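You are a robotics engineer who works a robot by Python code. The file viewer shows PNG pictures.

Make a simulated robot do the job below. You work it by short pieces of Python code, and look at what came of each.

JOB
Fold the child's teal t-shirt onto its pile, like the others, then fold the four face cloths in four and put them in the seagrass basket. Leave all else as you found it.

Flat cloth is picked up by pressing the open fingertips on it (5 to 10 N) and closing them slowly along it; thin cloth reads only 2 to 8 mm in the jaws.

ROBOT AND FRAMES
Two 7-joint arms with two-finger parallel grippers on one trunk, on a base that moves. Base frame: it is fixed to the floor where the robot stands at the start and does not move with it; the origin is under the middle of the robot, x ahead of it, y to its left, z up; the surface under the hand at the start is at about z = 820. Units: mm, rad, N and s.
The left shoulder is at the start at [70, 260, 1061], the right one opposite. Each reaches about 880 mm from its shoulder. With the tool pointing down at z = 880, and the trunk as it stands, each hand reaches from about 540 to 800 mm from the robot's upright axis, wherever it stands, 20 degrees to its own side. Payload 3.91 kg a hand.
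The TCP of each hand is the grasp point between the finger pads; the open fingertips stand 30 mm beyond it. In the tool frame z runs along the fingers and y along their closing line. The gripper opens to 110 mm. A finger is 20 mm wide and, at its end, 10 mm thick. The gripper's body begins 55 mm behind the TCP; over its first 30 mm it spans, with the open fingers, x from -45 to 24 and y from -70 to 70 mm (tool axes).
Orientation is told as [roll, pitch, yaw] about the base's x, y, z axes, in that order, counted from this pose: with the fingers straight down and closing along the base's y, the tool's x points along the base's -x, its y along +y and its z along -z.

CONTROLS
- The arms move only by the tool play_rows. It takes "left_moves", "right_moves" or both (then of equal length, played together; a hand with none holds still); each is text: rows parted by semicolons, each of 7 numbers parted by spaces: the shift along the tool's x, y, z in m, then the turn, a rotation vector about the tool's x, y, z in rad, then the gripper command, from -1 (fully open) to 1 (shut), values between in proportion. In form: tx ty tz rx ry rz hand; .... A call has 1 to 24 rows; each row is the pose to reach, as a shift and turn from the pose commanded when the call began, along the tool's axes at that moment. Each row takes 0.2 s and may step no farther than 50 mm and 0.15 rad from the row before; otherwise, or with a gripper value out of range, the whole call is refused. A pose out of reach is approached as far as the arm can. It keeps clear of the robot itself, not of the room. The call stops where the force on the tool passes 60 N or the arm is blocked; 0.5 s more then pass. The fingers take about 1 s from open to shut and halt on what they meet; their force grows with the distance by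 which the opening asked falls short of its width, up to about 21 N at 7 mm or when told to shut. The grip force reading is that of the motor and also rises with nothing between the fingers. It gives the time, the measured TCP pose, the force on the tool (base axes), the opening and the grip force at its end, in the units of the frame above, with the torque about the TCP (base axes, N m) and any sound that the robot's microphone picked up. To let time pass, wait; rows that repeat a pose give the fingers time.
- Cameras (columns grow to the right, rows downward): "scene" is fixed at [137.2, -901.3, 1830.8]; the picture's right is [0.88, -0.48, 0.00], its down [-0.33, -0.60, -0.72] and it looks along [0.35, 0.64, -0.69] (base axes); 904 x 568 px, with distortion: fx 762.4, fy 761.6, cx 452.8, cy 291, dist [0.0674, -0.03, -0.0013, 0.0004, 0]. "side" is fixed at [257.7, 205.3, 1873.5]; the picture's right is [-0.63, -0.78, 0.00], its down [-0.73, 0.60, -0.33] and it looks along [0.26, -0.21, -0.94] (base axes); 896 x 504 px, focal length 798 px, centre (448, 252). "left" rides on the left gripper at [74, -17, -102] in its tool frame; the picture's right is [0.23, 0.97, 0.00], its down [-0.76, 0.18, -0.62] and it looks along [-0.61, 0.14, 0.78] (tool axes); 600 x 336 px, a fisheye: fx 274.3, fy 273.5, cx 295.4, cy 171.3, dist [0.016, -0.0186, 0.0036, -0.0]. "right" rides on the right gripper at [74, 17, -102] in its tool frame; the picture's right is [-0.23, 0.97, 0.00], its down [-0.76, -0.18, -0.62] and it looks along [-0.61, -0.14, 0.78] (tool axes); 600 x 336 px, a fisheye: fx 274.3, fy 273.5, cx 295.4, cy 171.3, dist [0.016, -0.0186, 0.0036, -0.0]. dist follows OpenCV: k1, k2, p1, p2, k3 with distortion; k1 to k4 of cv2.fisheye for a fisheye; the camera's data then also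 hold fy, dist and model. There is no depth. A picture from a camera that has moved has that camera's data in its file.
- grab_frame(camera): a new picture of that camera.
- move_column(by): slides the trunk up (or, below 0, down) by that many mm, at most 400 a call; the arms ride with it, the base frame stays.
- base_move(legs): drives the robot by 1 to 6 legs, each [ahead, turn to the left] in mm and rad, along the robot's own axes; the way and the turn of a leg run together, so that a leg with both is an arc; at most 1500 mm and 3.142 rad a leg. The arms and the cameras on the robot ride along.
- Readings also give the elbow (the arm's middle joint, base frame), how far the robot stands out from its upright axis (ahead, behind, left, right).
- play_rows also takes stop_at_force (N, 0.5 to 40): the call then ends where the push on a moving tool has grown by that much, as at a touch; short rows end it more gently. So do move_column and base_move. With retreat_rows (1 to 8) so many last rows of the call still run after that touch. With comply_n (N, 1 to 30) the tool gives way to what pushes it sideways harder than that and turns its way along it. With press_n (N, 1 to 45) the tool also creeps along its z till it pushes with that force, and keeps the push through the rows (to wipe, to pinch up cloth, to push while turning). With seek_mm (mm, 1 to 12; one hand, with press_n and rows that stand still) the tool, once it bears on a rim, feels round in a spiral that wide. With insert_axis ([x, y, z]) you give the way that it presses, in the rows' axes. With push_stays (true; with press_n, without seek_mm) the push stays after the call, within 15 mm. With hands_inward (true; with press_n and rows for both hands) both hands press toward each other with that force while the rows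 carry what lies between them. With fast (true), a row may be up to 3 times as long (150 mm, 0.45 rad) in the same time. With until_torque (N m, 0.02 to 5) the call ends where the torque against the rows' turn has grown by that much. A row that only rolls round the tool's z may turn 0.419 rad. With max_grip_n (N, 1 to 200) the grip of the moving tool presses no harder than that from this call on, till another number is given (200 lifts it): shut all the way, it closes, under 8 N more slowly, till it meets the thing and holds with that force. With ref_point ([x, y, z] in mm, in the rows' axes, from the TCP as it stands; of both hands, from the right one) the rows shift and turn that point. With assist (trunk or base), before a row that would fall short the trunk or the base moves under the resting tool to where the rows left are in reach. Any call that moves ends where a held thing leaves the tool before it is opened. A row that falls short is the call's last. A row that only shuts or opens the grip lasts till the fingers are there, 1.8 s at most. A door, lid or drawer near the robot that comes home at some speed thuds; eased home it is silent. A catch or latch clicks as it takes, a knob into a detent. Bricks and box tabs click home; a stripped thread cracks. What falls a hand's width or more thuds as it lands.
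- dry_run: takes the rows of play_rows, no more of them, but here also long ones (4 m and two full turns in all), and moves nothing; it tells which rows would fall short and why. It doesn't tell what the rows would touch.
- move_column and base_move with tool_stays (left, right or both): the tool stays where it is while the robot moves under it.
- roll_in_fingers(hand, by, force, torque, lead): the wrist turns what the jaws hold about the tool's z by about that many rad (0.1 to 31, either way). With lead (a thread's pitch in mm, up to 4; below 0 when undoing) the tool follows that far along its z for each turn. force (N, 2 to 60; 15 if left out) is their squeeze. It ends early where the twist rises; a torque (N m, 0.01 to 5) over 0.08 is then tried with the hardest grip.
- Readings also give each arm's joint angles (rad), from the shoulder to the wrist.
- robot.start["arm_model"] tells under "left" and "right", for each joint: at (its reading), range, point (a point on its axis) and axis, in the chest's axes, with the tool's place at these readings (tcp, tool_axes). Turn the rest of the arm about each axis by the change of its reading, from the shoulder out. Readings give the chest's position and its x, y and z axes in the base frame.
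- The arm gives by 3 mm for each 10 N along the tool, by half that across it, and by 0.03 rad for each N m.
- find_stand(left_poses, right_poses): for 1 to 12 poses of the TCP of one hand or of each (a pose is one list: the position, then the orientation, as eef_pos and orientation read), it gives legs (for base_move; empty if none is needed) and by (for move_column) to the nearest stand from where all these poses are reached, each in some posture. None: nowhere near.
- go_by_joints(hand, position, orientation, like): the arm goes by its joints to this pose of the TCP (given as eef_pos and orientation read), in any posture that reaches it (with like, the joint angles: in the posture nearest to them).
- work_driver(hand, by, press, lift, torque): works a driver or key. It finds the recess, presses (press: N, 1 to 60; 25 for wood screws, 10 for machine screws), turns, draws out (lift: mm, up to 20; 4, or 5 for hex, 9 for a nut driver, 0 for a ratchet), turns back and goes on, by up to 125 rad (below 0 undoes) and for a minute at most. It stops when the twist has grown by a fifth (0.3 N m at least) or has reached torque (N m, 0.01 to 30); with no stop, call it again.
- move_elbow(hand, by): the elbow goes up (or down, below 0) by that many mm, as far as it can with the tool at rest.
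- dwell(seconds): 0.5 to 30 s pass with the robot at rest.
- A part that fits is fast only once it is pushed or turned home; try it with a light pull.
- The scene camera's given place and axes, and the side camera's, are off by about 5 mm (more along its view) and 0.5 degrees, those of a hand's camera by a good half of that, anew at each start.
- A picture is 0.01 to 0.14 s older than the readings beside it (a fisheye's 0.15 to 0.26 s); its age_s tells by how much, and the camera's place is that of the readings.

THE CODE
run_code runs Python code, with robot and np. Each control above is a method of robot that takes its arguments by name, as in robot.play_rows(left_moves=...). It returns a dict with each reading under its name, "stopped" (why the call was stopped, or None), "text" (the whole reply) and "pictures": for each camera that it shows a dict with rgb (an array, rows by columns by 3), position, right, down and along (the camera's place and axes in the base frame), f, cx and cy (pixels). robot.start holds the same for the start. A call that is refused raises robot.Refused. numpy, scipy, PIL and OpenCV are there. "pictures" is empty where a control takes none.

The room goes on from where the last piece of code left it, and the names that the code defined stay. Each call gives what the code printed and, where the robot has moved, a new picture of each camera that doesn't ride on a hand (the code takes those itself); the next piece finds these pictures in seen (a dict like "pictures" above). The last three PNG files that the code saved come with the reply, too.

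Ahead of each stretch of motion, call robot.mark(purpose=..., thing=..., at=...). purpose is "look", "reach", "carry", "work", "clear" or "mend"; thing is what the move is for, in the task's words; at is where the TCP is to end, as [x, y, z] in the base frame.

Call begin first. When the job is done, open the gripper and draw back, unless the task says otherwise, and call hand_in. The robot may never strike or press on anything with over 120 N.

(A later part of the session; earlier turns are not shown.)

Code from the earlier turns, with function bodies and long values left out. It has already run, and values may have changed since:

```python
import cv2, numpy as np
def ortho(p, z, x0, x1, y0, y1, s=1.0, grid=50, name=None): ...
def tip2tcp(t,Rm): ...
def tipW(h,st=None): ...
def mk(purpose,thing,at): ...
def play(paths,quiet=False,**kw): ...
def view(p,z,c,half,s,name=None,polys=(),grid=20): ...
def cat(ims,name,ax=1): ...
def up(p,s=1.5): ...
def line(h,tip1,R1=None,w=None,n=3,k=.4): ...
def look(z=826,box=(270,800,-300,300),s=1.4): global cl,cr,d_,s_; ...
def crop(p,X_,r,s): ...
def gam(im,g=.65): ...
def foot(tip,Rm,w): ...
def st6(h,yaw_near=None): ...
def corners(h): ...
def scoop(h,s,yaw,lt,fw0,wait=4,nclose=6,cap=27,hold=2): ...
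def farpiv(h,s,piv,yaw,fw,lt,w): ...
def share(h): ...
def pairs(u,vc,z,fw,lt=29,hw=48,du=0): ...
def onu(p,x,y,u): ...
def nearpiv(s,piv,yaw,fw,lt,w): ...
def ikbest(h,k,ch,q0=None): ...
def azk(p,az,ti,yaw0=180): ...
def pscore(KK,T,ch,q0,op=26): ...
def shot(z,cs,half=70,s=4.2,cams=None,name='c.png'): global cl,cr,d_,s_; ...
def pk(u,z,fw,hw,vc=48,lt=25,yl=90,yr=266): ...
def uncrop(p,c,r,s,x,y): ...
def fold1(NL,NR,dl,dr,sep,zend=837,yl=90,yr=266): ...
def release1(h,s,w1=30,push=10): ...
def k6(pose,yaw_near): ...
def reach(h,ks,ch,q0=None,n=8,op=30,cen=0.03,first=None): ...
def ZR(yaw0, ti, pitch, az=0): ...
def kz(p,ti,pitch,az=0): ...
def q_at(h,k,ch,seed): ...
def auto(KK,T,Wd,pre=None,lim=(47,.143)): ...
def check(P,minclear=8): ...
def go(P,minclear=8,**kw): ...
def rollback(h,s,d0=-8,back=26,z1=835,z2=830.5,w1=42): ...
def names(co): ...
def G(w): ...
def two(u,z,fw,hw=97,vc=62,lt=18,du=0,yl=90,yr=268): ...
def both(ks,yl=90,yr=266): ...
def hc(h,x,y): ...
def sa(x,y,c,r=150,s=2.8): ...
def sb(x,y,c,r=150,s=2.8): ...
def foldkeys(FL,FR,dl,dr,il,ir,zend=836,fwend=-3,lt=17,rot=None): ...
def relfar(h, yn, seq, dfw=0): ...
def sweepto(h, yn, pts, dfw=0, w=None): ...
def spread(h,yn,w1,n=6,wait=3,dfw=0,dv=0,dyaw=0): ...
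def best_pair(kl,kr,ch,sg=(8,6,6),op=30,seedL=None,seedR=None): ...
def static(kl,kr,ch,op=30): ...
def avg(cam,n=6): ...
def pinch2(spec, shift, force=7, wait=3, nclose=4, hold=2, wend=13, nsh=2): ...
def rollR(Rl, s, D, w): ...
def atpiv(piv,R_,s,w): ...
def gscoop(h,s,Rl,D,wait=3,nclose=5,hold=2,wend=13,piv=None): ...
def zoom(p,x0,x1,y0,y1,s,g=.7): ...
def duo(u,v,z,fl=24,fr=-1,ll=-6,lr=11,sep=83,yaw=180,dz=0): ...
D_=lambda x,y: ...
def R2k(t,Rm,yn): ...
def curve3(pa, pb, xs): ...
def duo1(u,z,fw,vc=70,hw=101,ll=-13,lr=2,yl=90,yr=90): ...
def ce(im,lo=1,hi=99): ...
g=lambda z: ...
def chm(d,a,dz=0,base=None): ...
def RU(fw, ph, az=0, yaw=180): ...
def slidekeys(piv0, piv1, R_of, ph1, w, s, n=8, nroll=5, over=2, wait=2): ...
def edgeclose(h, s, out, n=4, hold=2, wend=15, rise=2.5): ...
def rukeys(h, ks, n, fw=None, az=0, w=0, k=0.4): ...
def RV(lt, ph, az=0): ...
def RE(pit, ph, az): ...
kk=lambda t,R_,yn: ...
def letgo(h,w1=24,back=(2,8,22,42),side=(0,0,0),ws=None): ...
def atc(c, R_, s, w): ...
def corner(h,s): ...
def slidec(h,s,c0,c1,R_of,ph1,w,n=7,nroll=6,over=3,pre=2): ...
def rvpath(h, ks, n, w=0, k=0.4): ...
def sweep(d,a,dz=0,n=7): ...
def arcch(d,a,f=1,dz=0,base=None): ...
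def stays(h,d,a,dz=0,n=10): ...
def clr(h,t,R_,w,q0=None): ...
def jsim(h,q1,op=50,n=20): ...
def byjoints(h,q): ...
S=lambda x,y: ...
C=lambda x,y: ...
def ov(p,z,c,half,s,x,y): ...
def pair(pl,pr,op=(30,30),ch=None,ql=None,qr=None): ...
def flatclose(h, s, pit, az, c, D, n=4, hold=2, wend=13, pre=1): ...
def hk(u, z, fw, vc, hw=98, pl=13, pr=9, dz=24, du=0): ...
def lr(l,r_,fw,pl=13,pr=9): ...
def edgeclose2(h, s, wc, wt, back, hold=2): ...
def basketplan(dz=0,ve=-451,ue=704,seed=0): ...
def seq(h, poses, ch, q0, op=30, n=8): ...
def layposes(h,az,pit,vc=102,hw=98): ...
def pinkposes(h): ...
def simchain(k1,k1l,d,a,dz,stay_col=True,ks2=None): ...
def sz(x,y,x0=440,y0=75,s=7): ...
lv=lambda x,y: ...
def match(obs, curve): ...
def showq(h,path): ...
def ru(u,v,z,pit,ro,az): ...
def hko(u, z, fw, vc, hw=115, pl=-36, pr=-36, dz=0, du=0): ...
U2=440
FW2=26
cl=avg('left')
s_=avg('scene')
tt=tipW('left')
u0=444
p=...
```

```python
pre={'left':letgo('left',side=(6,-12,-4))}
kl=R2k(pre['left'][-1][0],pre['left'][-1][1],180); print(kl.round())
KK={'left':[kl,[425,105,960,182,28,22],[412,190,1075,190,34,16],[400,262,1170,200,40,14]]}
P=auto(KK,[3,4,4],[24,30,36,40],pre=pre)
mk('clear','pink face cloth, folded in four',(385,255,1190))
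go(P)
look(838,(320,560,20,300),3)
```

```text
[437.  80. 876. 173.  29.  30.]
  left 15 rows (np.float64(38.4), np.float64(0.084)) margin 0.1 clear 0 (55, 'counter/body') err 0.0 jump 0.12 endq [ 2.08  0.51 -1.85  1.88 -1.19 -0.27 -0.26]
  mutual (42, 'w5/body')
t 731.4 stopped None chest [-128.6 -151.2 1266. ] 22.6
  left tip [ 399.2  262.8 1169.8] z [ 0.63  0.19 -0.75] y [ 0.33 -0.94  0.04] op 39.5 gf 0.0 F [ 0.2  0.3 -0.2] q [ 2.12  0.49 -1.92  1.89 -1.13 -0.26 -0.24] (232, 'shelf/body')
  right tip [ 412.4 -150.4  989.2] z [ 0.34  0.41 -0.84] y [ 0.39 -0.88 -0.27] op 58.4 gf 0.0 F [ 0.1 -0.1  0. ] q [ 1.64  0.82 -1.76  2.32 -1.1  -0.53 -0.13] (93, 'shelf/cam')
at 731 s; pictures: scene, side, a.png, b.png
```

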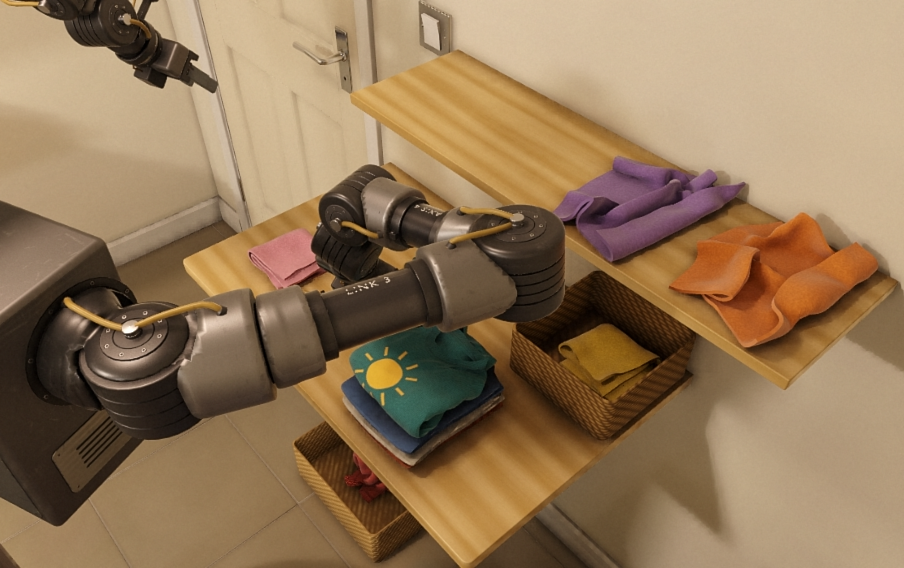

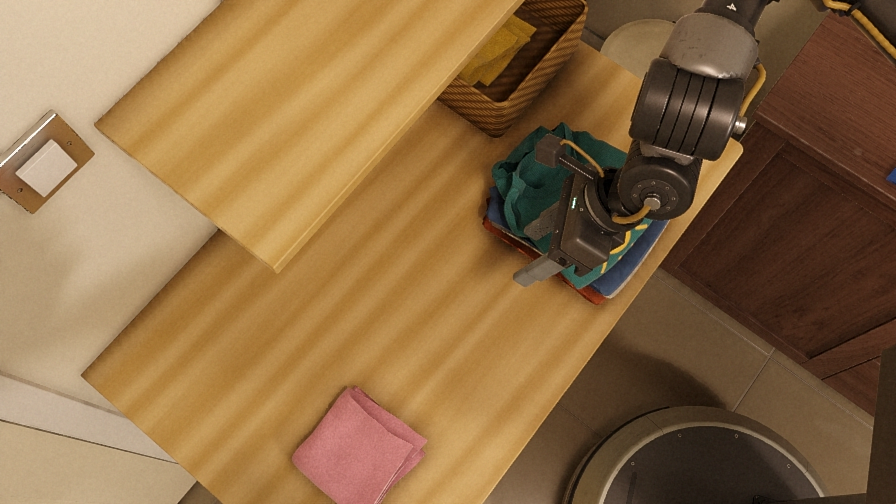

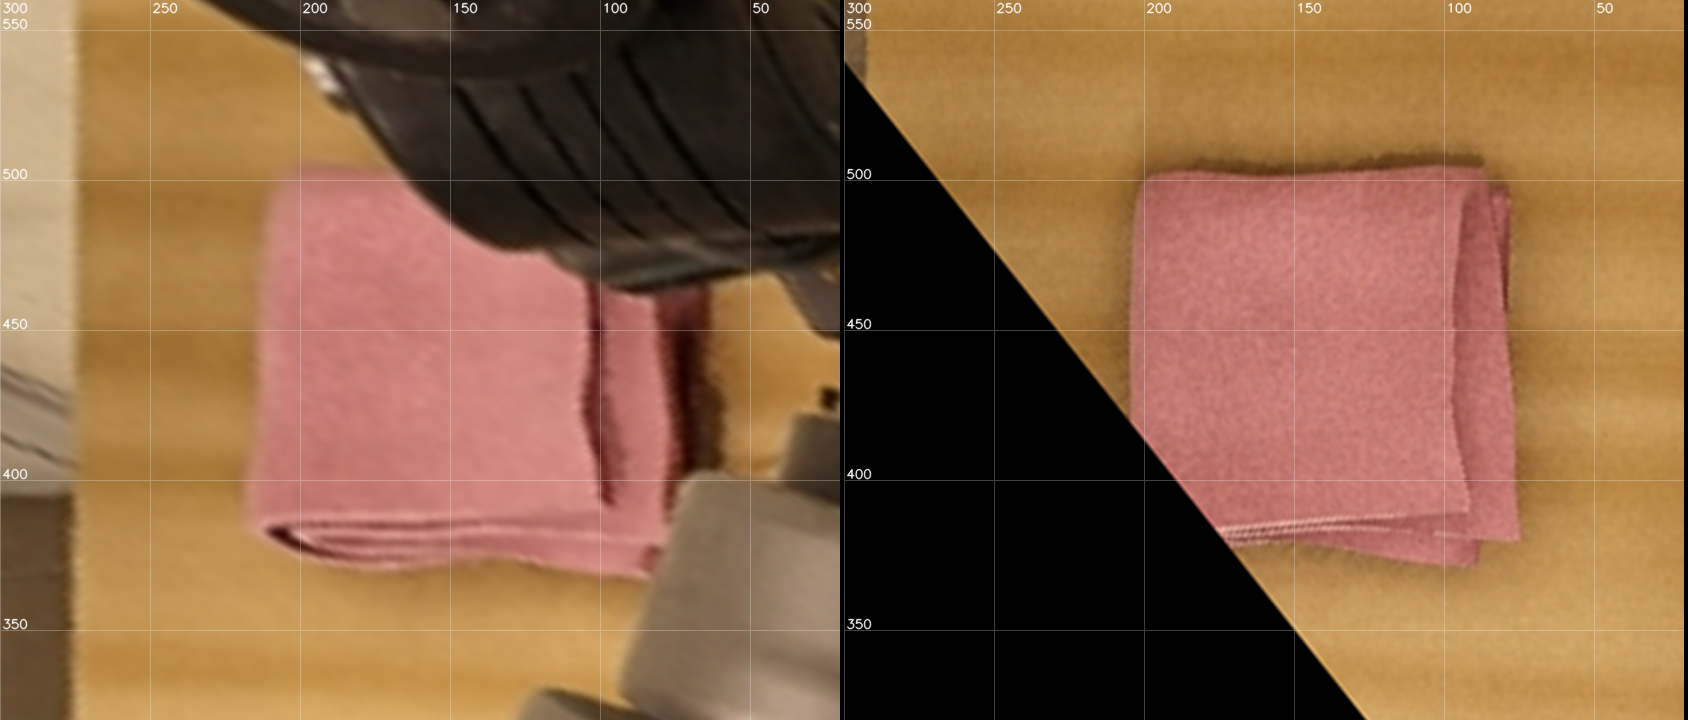

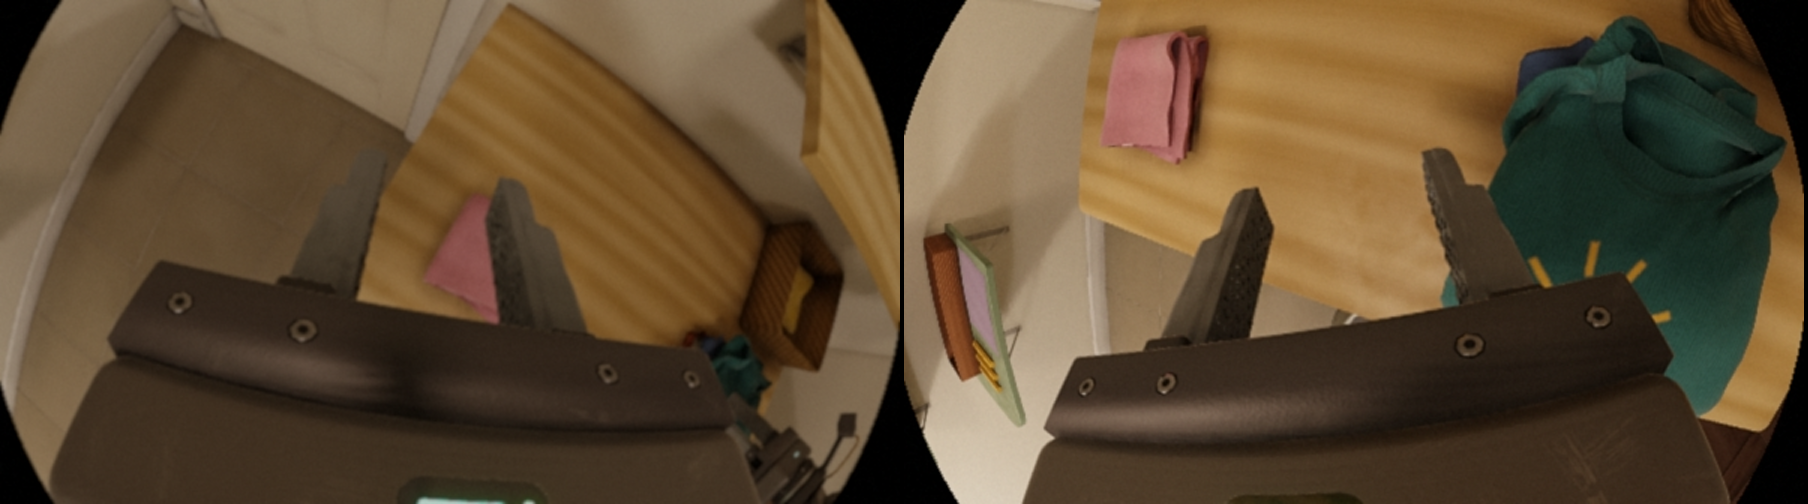

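```python
VC=137; UC=413
RC=RV(39,0,-2); tC=atc([UC,VC,840],RC,1,60)
KK={'right':[st6('right',200),[400,-50,965,228,14,32],[388,70,915,256,4,37],list(R2k(tC+[0,-6,22],RC,270))]}
P=auto(KK,[3,4,4],[58.4,59,60,60])
mk('reach','pink face cloth, folded in four',tip2tcp(tC,RC))
go(P)
cr=avg('right')
cat([gam(view(cr,836,(420,140),85,5,polys=foot(tC,RC,60)),.8),up(cr)],'c.png')
```

```text
right 12 rows (np.float64(34.6), np.float64(0.132)) margin 0.24 clear 5 (85, 'shelf/elbow') err 0.0 jump 0.18 endq [ 1.34  0.21 -1.81  1.45 -0.57 -0.21 -1.61]
  mutual (174, 'finger/cam')
t 734.3 stopped None chest [-128.6 -151.2 1266.2] 22.6
  left tip [ 399.6  262.  1169.7] z [ 0.63  0.19 -0.75] y [ 0.33 -0.94  0.04] op 39.5 gf 0.0 F [ 0.2  0.1 -0.3] q [ 2.12  0.49 -1.93  1.89 -1.13 -0.26 -0.24] (232, 'shelf/body')
  right tip [382.1 139.3 867.9] z [ 0.02  0.63 -0.78] y [ 1.   -0.03 -0.  ] op 58.4 gf 0.1 F [ 0.8  0.1 -0.3] q [ 1.34  0.21 -1.81  1.46 -0.57 -0.21 -1.61] (91, 'counter/body')
at 734 s; pictures: scene, side, c.png
```

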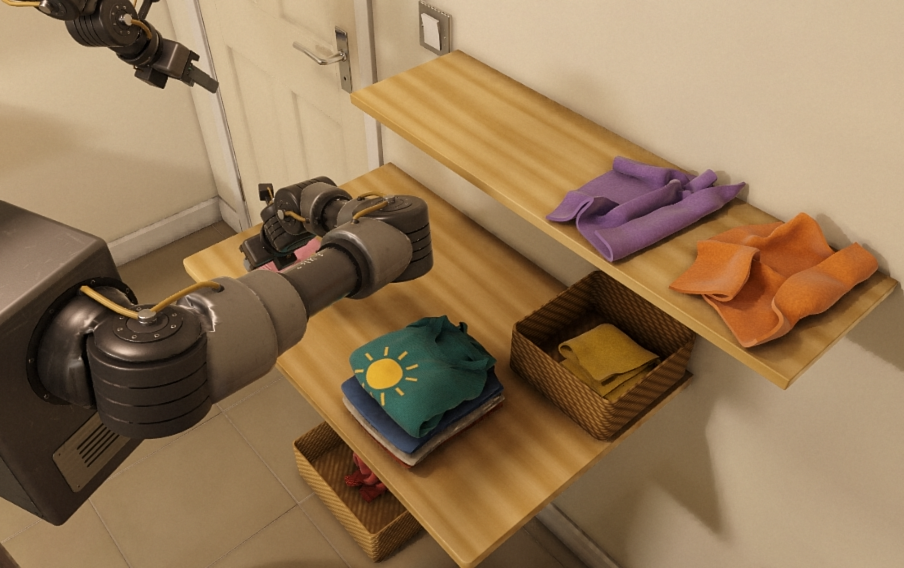

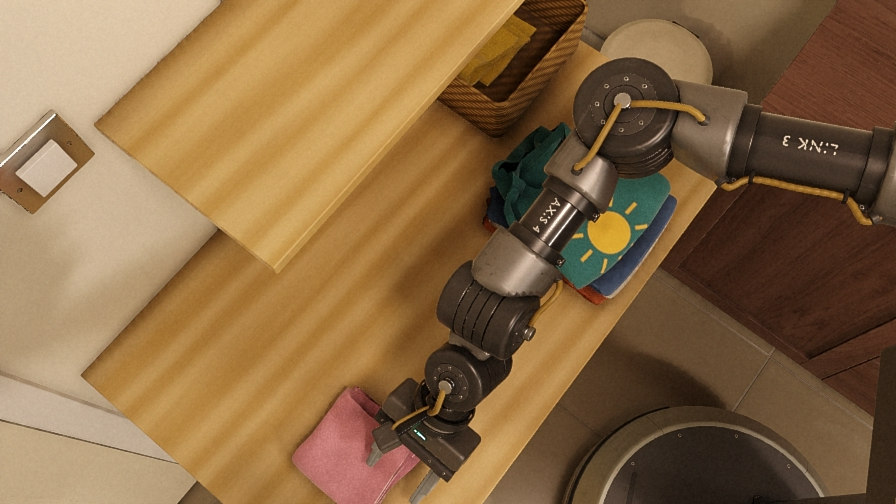

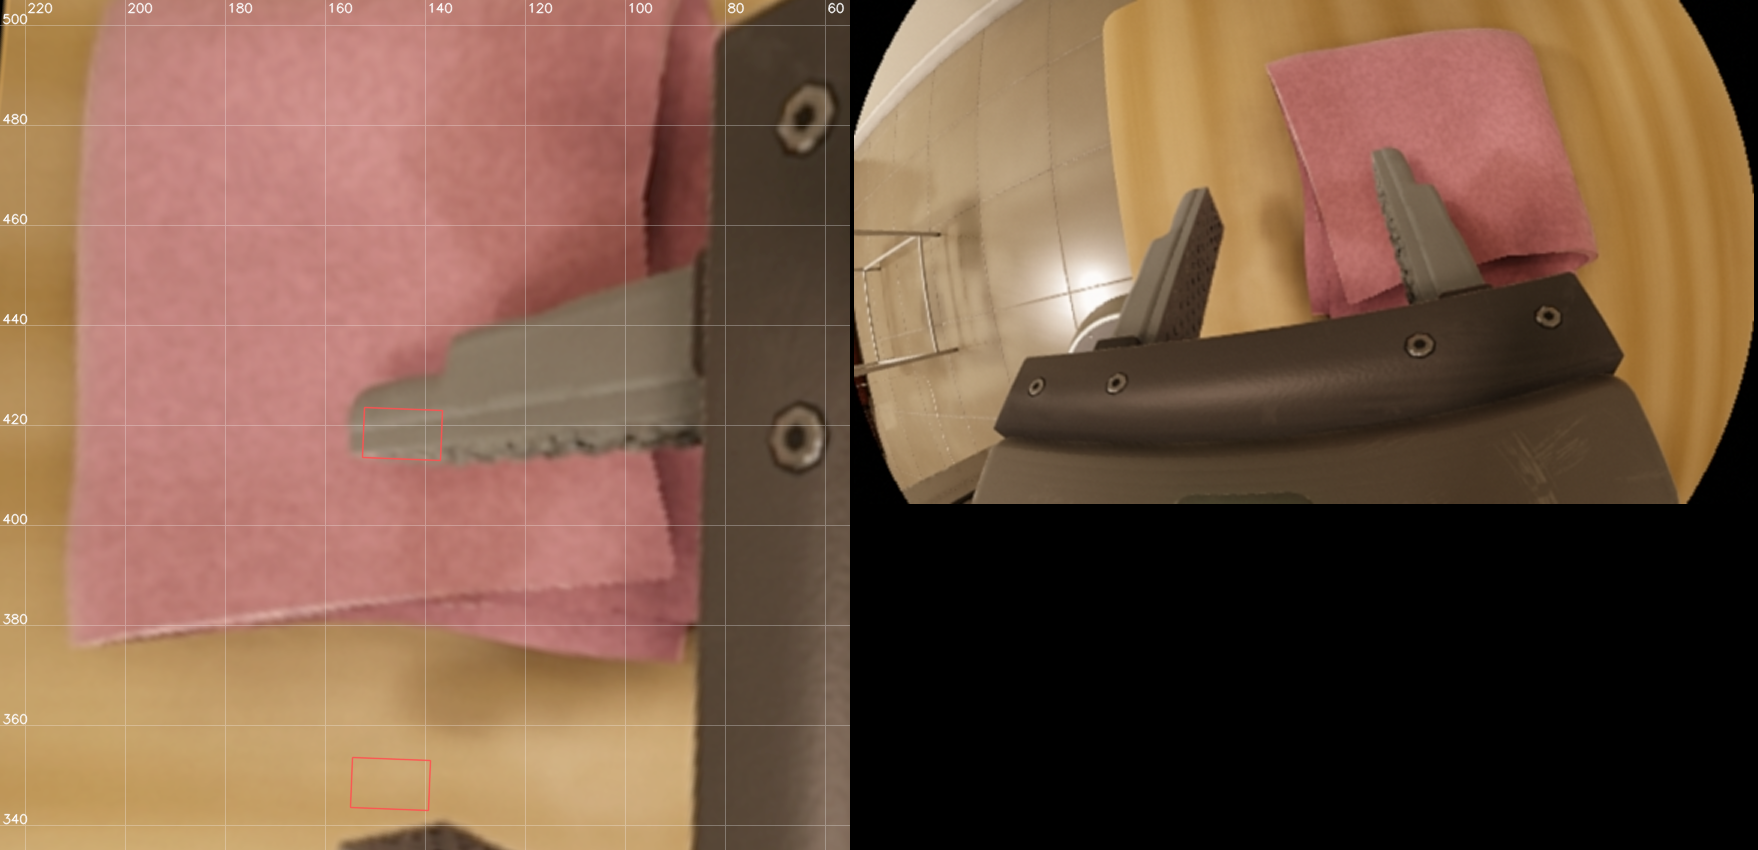

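```python
UC=414; VC=138
go({'right':line('right',atc([UC,VC,839],RC,1,60),RC,60,n=2)})
p=slidec('right',+1,[UC,VC,834],[284,VC,831.5],lambda ph:RV(39,ph,-2),52,60,n=8,nroll=7,over=3,pre=1)
mk('work','pink face cloth, folded in four',tip2tcp(p[-1][0],p[-1][1]))
go({'right':p},press_n=3)
print(corner('right',1),corner('right',-1))
cr=avg('right'); d_=avg('side'); cl=avg('left')
cat([gam(ortho(d_,836,220,440,20,260,3.2),.8),up(cr)],'c.png'); cat([up(cl)],'b.png')
```

```text
right 2 rows (np.float64(12.0), np.float64(0.003)) margin 0.58 clear 1 (68, 'counter/body') err 0.0 jump 0.04 endq [ 1.3   0.18 -1.82  1.38 -0.53 -0.2  -1.66]
  mutual (182, 'finger/cam')
t 735.0 stopped None chest [-128.4 -151.3 1266.2] 22.6
  left tip [ 399.7  262.  1169.7] z [ 0.63  0.19 -0.75] y [ 0.33 -0.94  0.04] op 39.5 gf 0.1 F [ 0.1  0.1 -0.3] q [ 2.12  0.49 -1.93  1.89 -1.13 -0.26 -0.24] (232, 'shelf/body')
  right tip [384.9 147.9 845.4] z [ 0.03  0.63 -0.78] y [ 1.   -0.04  0.  ] op 58.4 gf 0.1 F [ 0.8 -0.3  0. ] q [ 1.3   0.18 -1.82  1.38 -0.53 -0.2  -1.66] (69, 'counter/body')
  right 14 rows (np.float64(22.6), np.float64(0.13)) margin 0.17 clear 13 (56, 'counter/body') err 0.0 jump 0.2 endq [ 1.2  -0.23 -2.31  1.61 -0.35 -1.43 -1.74]
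  mutual (194, 'finger/cam')
t 738.2 stopped None chest [-129.2 -150.8 1266.1] 22.6
  left tip [ 398.9  262.4 1169.8] z [ 0.63  0.19 -0.75] y [ 0.33 -0.94  0.04] op 39.5 gf 0.0 F [ 0.3  0.2 -0.4] q [ 2.12  0.49 -1.93  1.89 -1.13 -0.26 -0.24] (233, 'shelf/body')
  right tip [259.  146.4 811.7] z [ 0.63  0.61 -0.48] y [ 0.61 -0.02  0.79] op 59.4 gf 2.2 F [1.4 0.2 4.6] q [ 1.21 -0.24 -2.31  1.61 -0.37 -1.43 -1.71] (57, 'counter/body')
[282.04 137.93 831.21] [245.52 139.02 784.38]
at 738 s; pictures: scene, side, c.png, b.png
```

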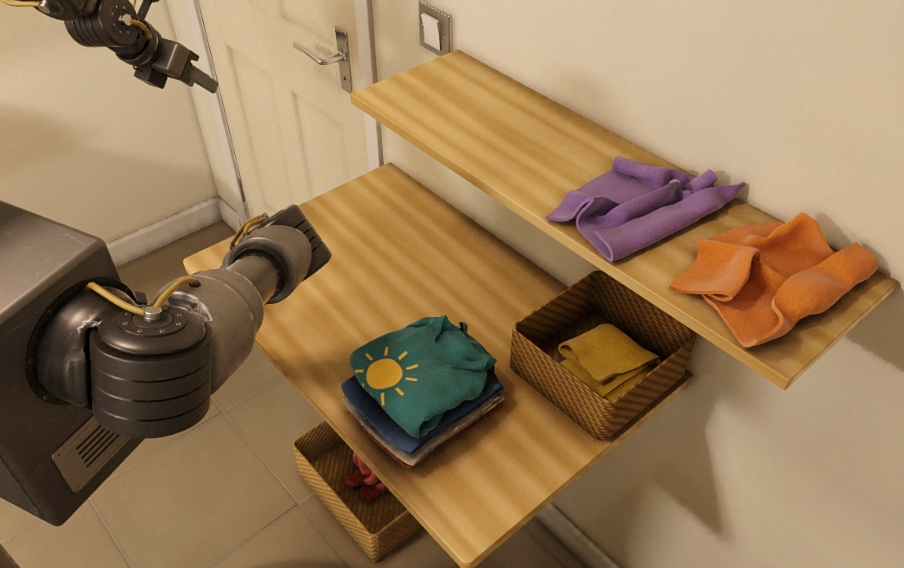

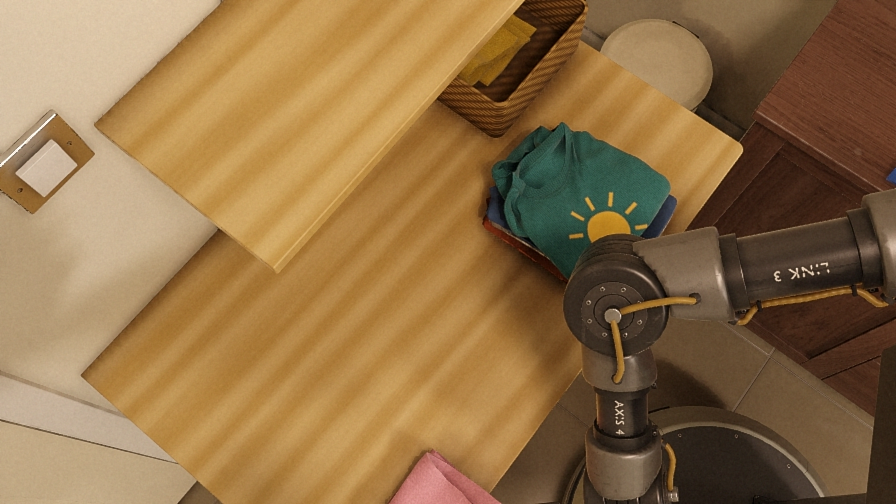

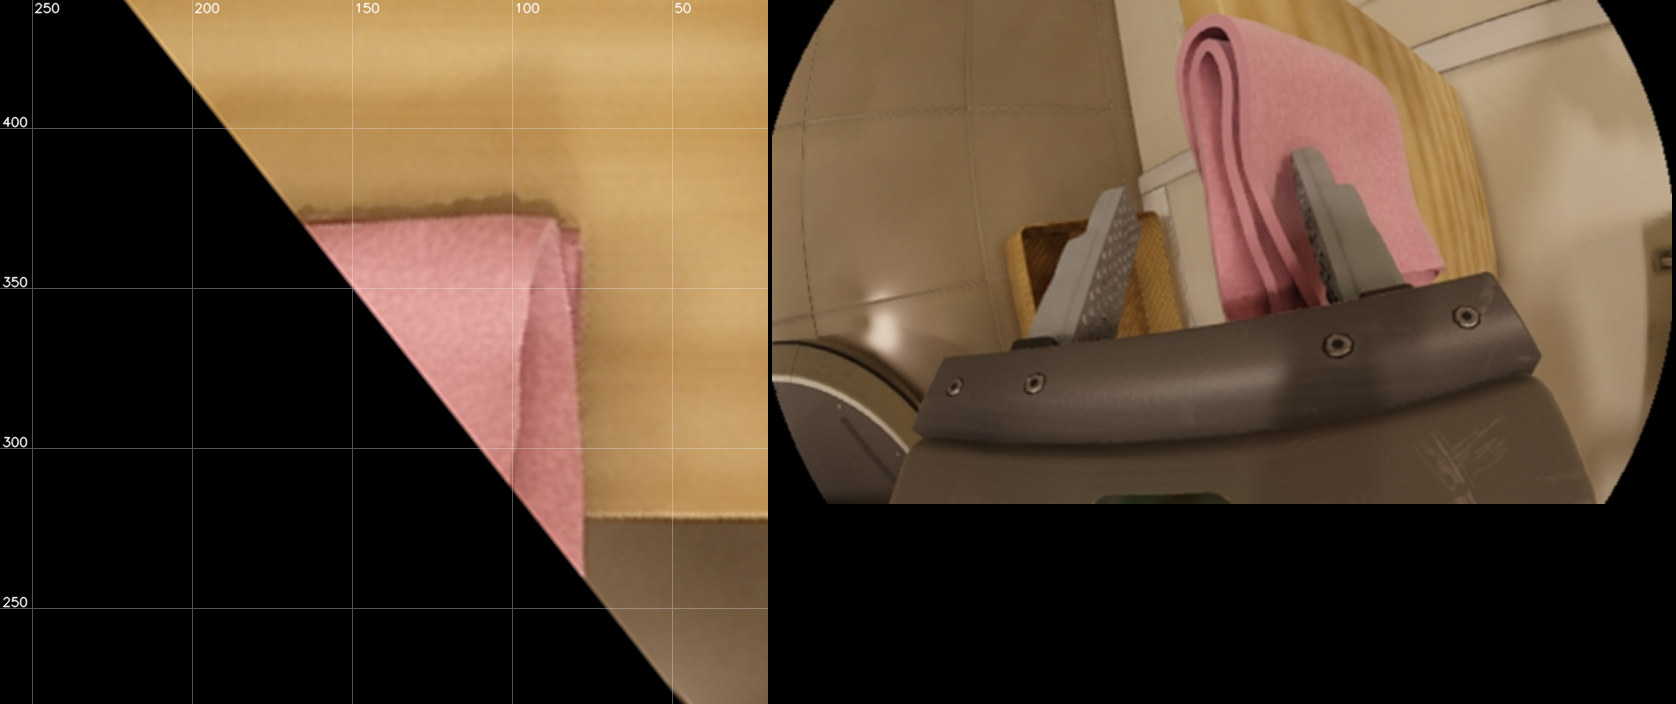

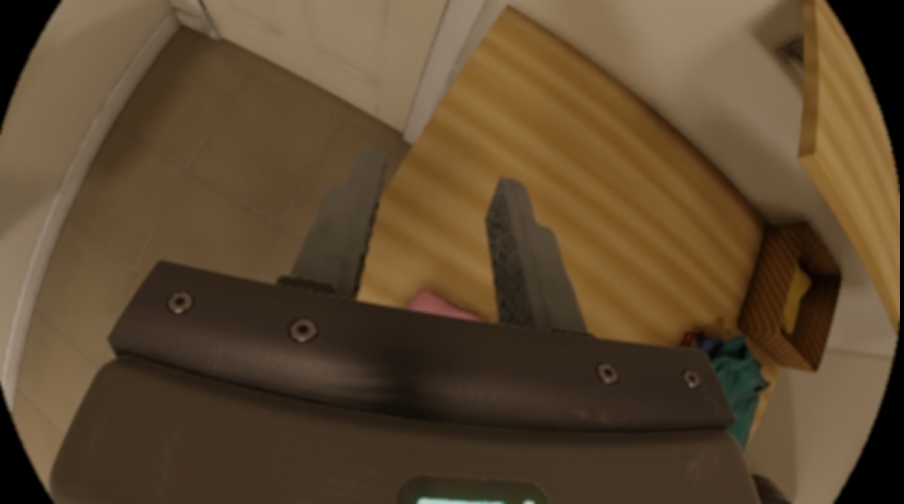

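```python
play({'right':edgeclose2('right',+1,28,11,6)})
cr=avg('right'); cat([gam(cv2.resize(cr['rgb'],None,fx=2,fy=2,interpolation=cv2.INTER_CUBIC),.8)],'a.png')
s_=avg('scene'); d_=avg('side')
cat([zoom(s_,500,700,260,450,4.5),zoom(d_,425,600,0,145,5)],'b.png')
```

```text
t 740.2 stopped None chest [-128.7 -151.4 1266.2] 22.6
  left tip [ 399.4  261.7 1170.1] z [ 0.63  0.19 -0.75] y [ 0.33 -0.94  0.04] op 39.5 gf 0.0 F [ 0.   0.  -0.2] q [ 2.12  0.49 -1.93  1.89 -1.13 -0.26 -0.24] (232, 'shelf/body')
  right tip [270.1 142.3 833. ] z [ 0.63  0.61 -0.48] y [ 0.62 -0.02  0.79] op 10.7 gf 18.0 F [-0.3 -0.1  2.6] q [ 1.24 -0.18 -2.25  1.68 -0.41 -1.44 -1.73] (59, 'counter/body')
at 740 s; pictures: scene, side, a.png, b.png
```

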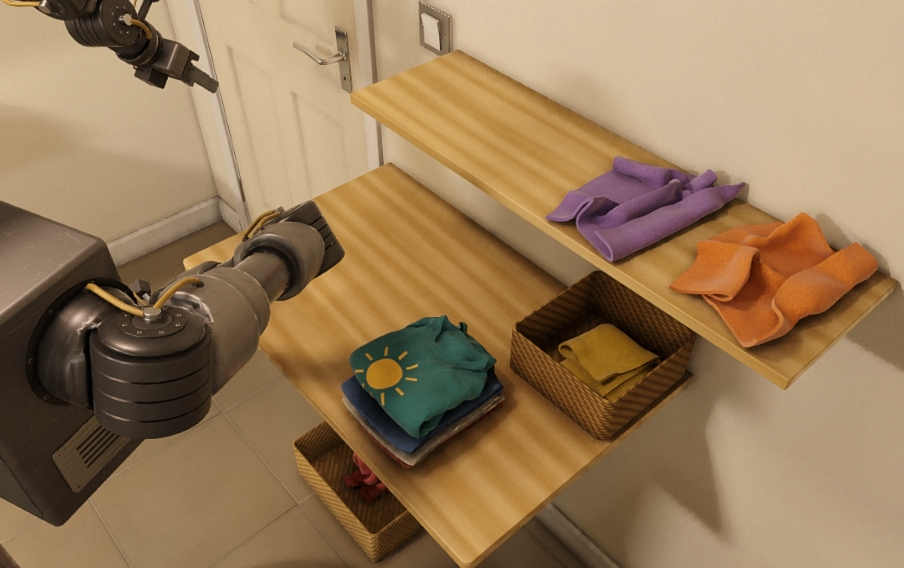

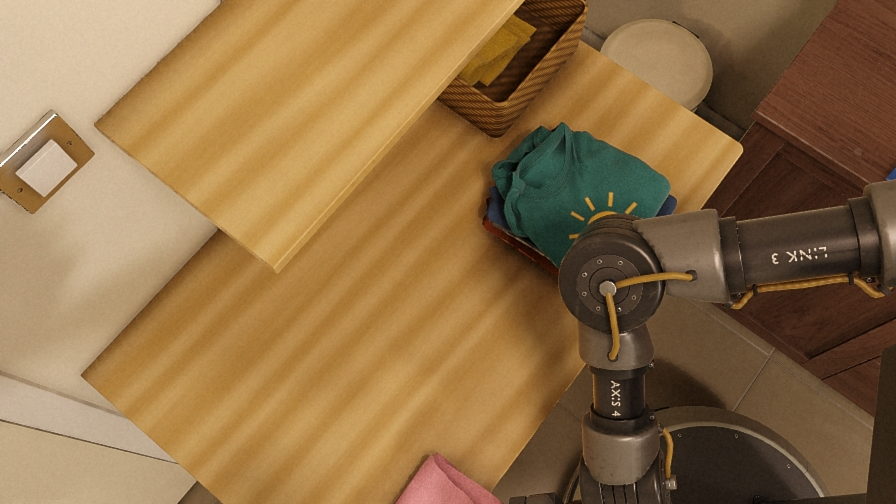

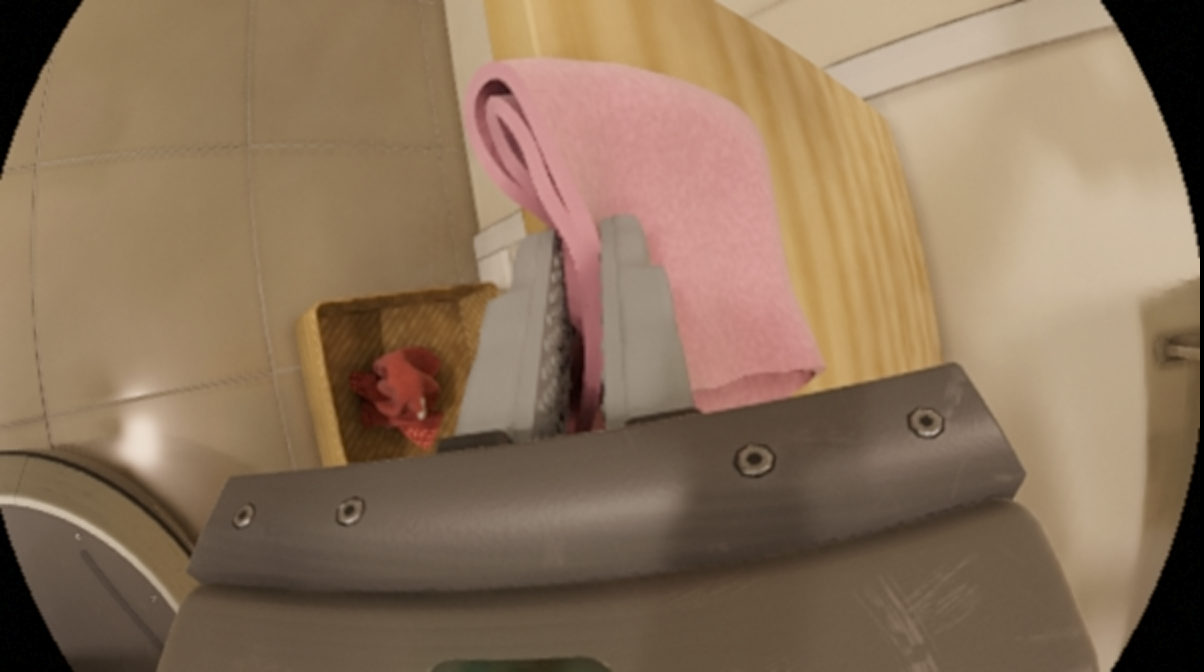

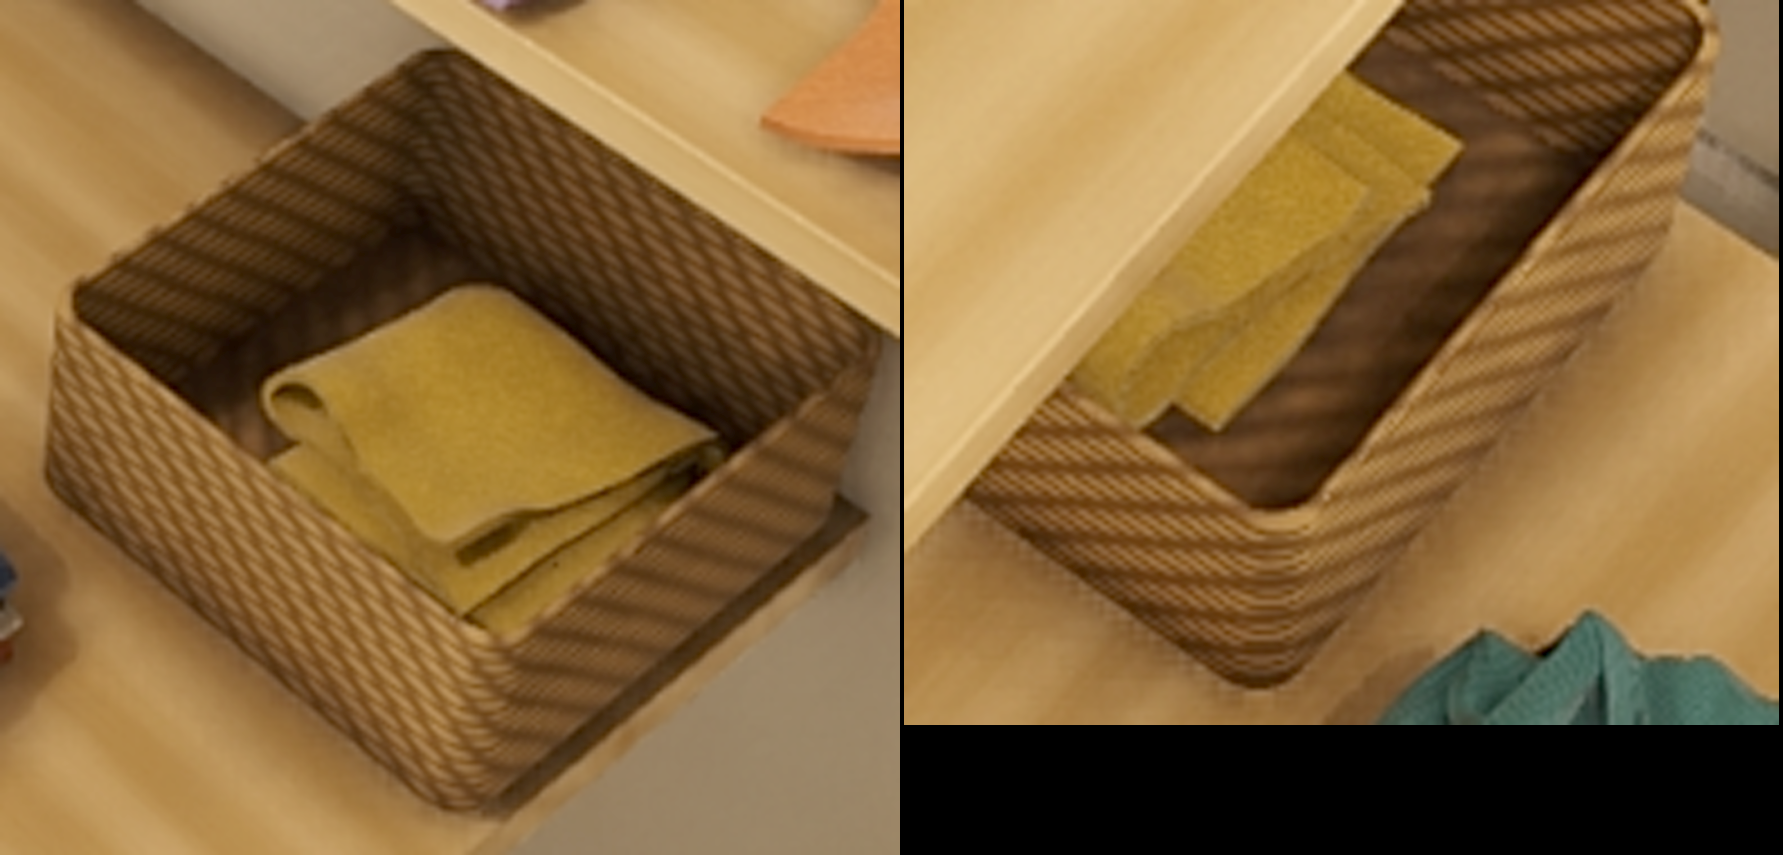

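```python
KB,TB=basketplan(dz=22,ve=-444,ue=700)
P=auto({'right':KB[:8]},TB[:7],[0]*8); check(P)
```

```text
score -0.003 [[0.38 0.21]]
right [[270, 142, 833, 288, 53, 52], [290, 138, 875, 282, 46, 47], [363, 110, 938, 263, 30, 40], [466, 29, 964, 227, 24, 44], [569, -70, 958, 197, 40, 44], [644, -199, 958, 180, 51, 43], [681, -321, 965, 171, 58, 40], [687, -365, 949, 167, 53, 29], [695, -387, 925, 173, 47, 21], [701, -404, 907, 176, 44, 14], [702, -421, 890, 177, 41, 7], [699, -444, 882, 180, 39, -2]] endq [ 0.64  0.91 -0.47  1.3  -0.84 -0.77 -1.6 ]
  right 26 rows (np.float64(45.4), np.float64(0.134)) margin 0.2 clear 25 (26, 'shelf/w6') err 0.0 jump 0.3 endq [ 0.44  0.93 -0.27  1.56 -0.69 -0.54 -1.3 ]
  mutual (129, 'body/cam')
at 740 s; pictures: none, as the robot has not moved
```

```python
mk('carry','pink face cloth, folded in four, to the seagrass basket',(681,-444,905))
go(P)
cr=avg('right'); s_=avg('scene'); d_=avg('side')
cat([gam(cv2.resize(cr['rgb'],None,fx=1.6,fy=1.6,interpolation=cv2.INTER_CUBIC),.7),zoom(s_,480,700,230,450,3.5)],'a.png')
```

```text
right 26 rows (np.float64(45.4), np.float64(0.134)) margin 0.2 clear 25 (26, 'shelf/w6') err 0.0 jump 0.3 endq [ 0.44  0.93 -0.27  1.56 -0.69 -0.54 -1.3 ]
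  mutual (129, 'body/cam')
t 746.7 stopped None chest [-128.3 -151.4 1266.7] 22.6
  left tip [ 399.7  261.9 1169.6] z [ 0.63  0.19 -0.75] y [ 0.33 -0.94  0.04] op 39.5 gf 0.2 F [-0.1  0.1  0.1] q [ 2.12  0.49 -1.93  1.89 -1.13 -0.26 -0.24] (232, 'shelf/body')
  right tip [ 686.  -366.3  949.8] z [ 0.75  0.31 -0.58] y [-0.01 -0.88 -0.48] op 10.0 gf 16.9 F [ 0.5 -0.   0.5] q [ 0.44  0.93 -0.26  1.57 -0.7  -0.55 -1.3 ] (24, 'shelf/w6')
at 747 s; pictures: scene, side, a.png
```

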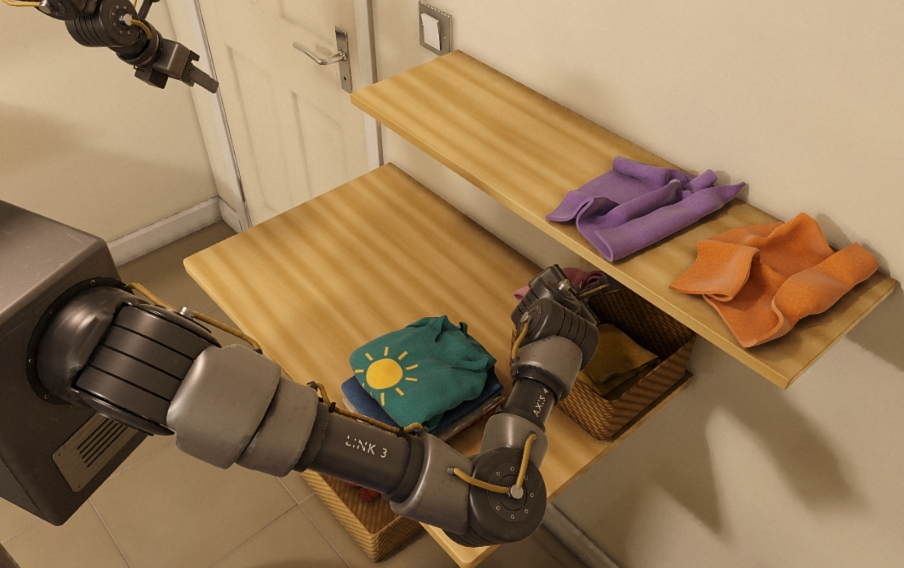

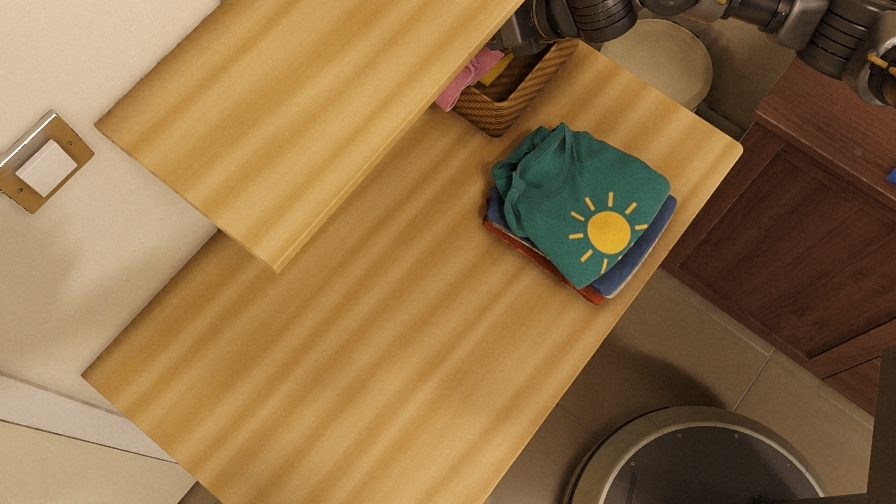

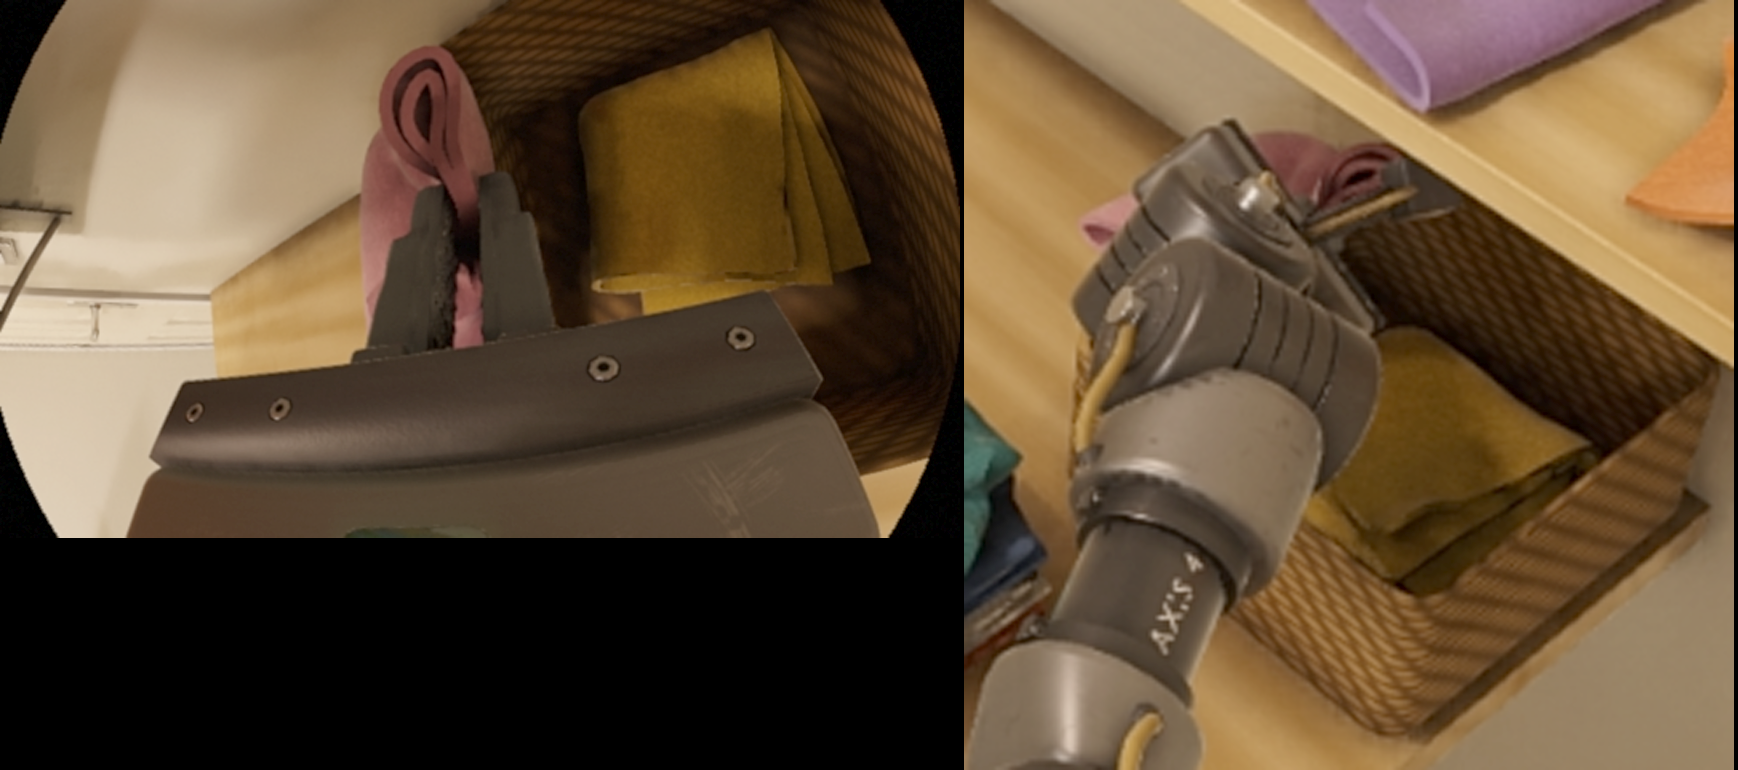

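```python
P=auto({'right':[st6('right',180)]+KB[8:]},TB[7:],[0]*5); go(P)
cr=avg('right'); s_=avg('scene'); d_=avg('side')
cat([gam(cv2.resize(cr['rgb'],None,fx=1.6,fy=1.6,interpolation=cv2.INTER_CUBIC),.6),zoom(s_,480,700,230,450,3.5)],'a.png')
```

```text
right 8 rows (np.float64(17.0), np.float64(0.091)) margin 0.63 clear 7 (21, 'shelf/w5') err 0.0 jump 0.07 endq [ 0.65  0.92 -0.5   1.3  -0.83 -0.76 -1.59]
  mutual (564, 'upper/upper')
t 749.0 stopped None chest [-128.6 -151.4 1266.7] 22.6
  left tip [ 399.5  261.8 1169.8] z [ 0.63  0.19 -0.75] y [ 0.33 -0.94  0.04] op 39.5 gf 0.1 F [0.  0.1 0.1] q [ 2.12  0.49 -1.93  1.89 -1.13 -0.26 -0.24] (232, 'shelf/body')
  right tip [ 698.8 -443.3  881.9] z [ 0.64 -0.02 -0.77] y [-0.01 -1.    0.02] op 10.0 gf 16.4 F [0.1 0.4 1. ] q [ 0.65  0.93 -0.51  1.31 -0.83 -0.76 -1.58] (21, 'shelf/w5')
at 749 s; pictures: scene, side, a.png
```

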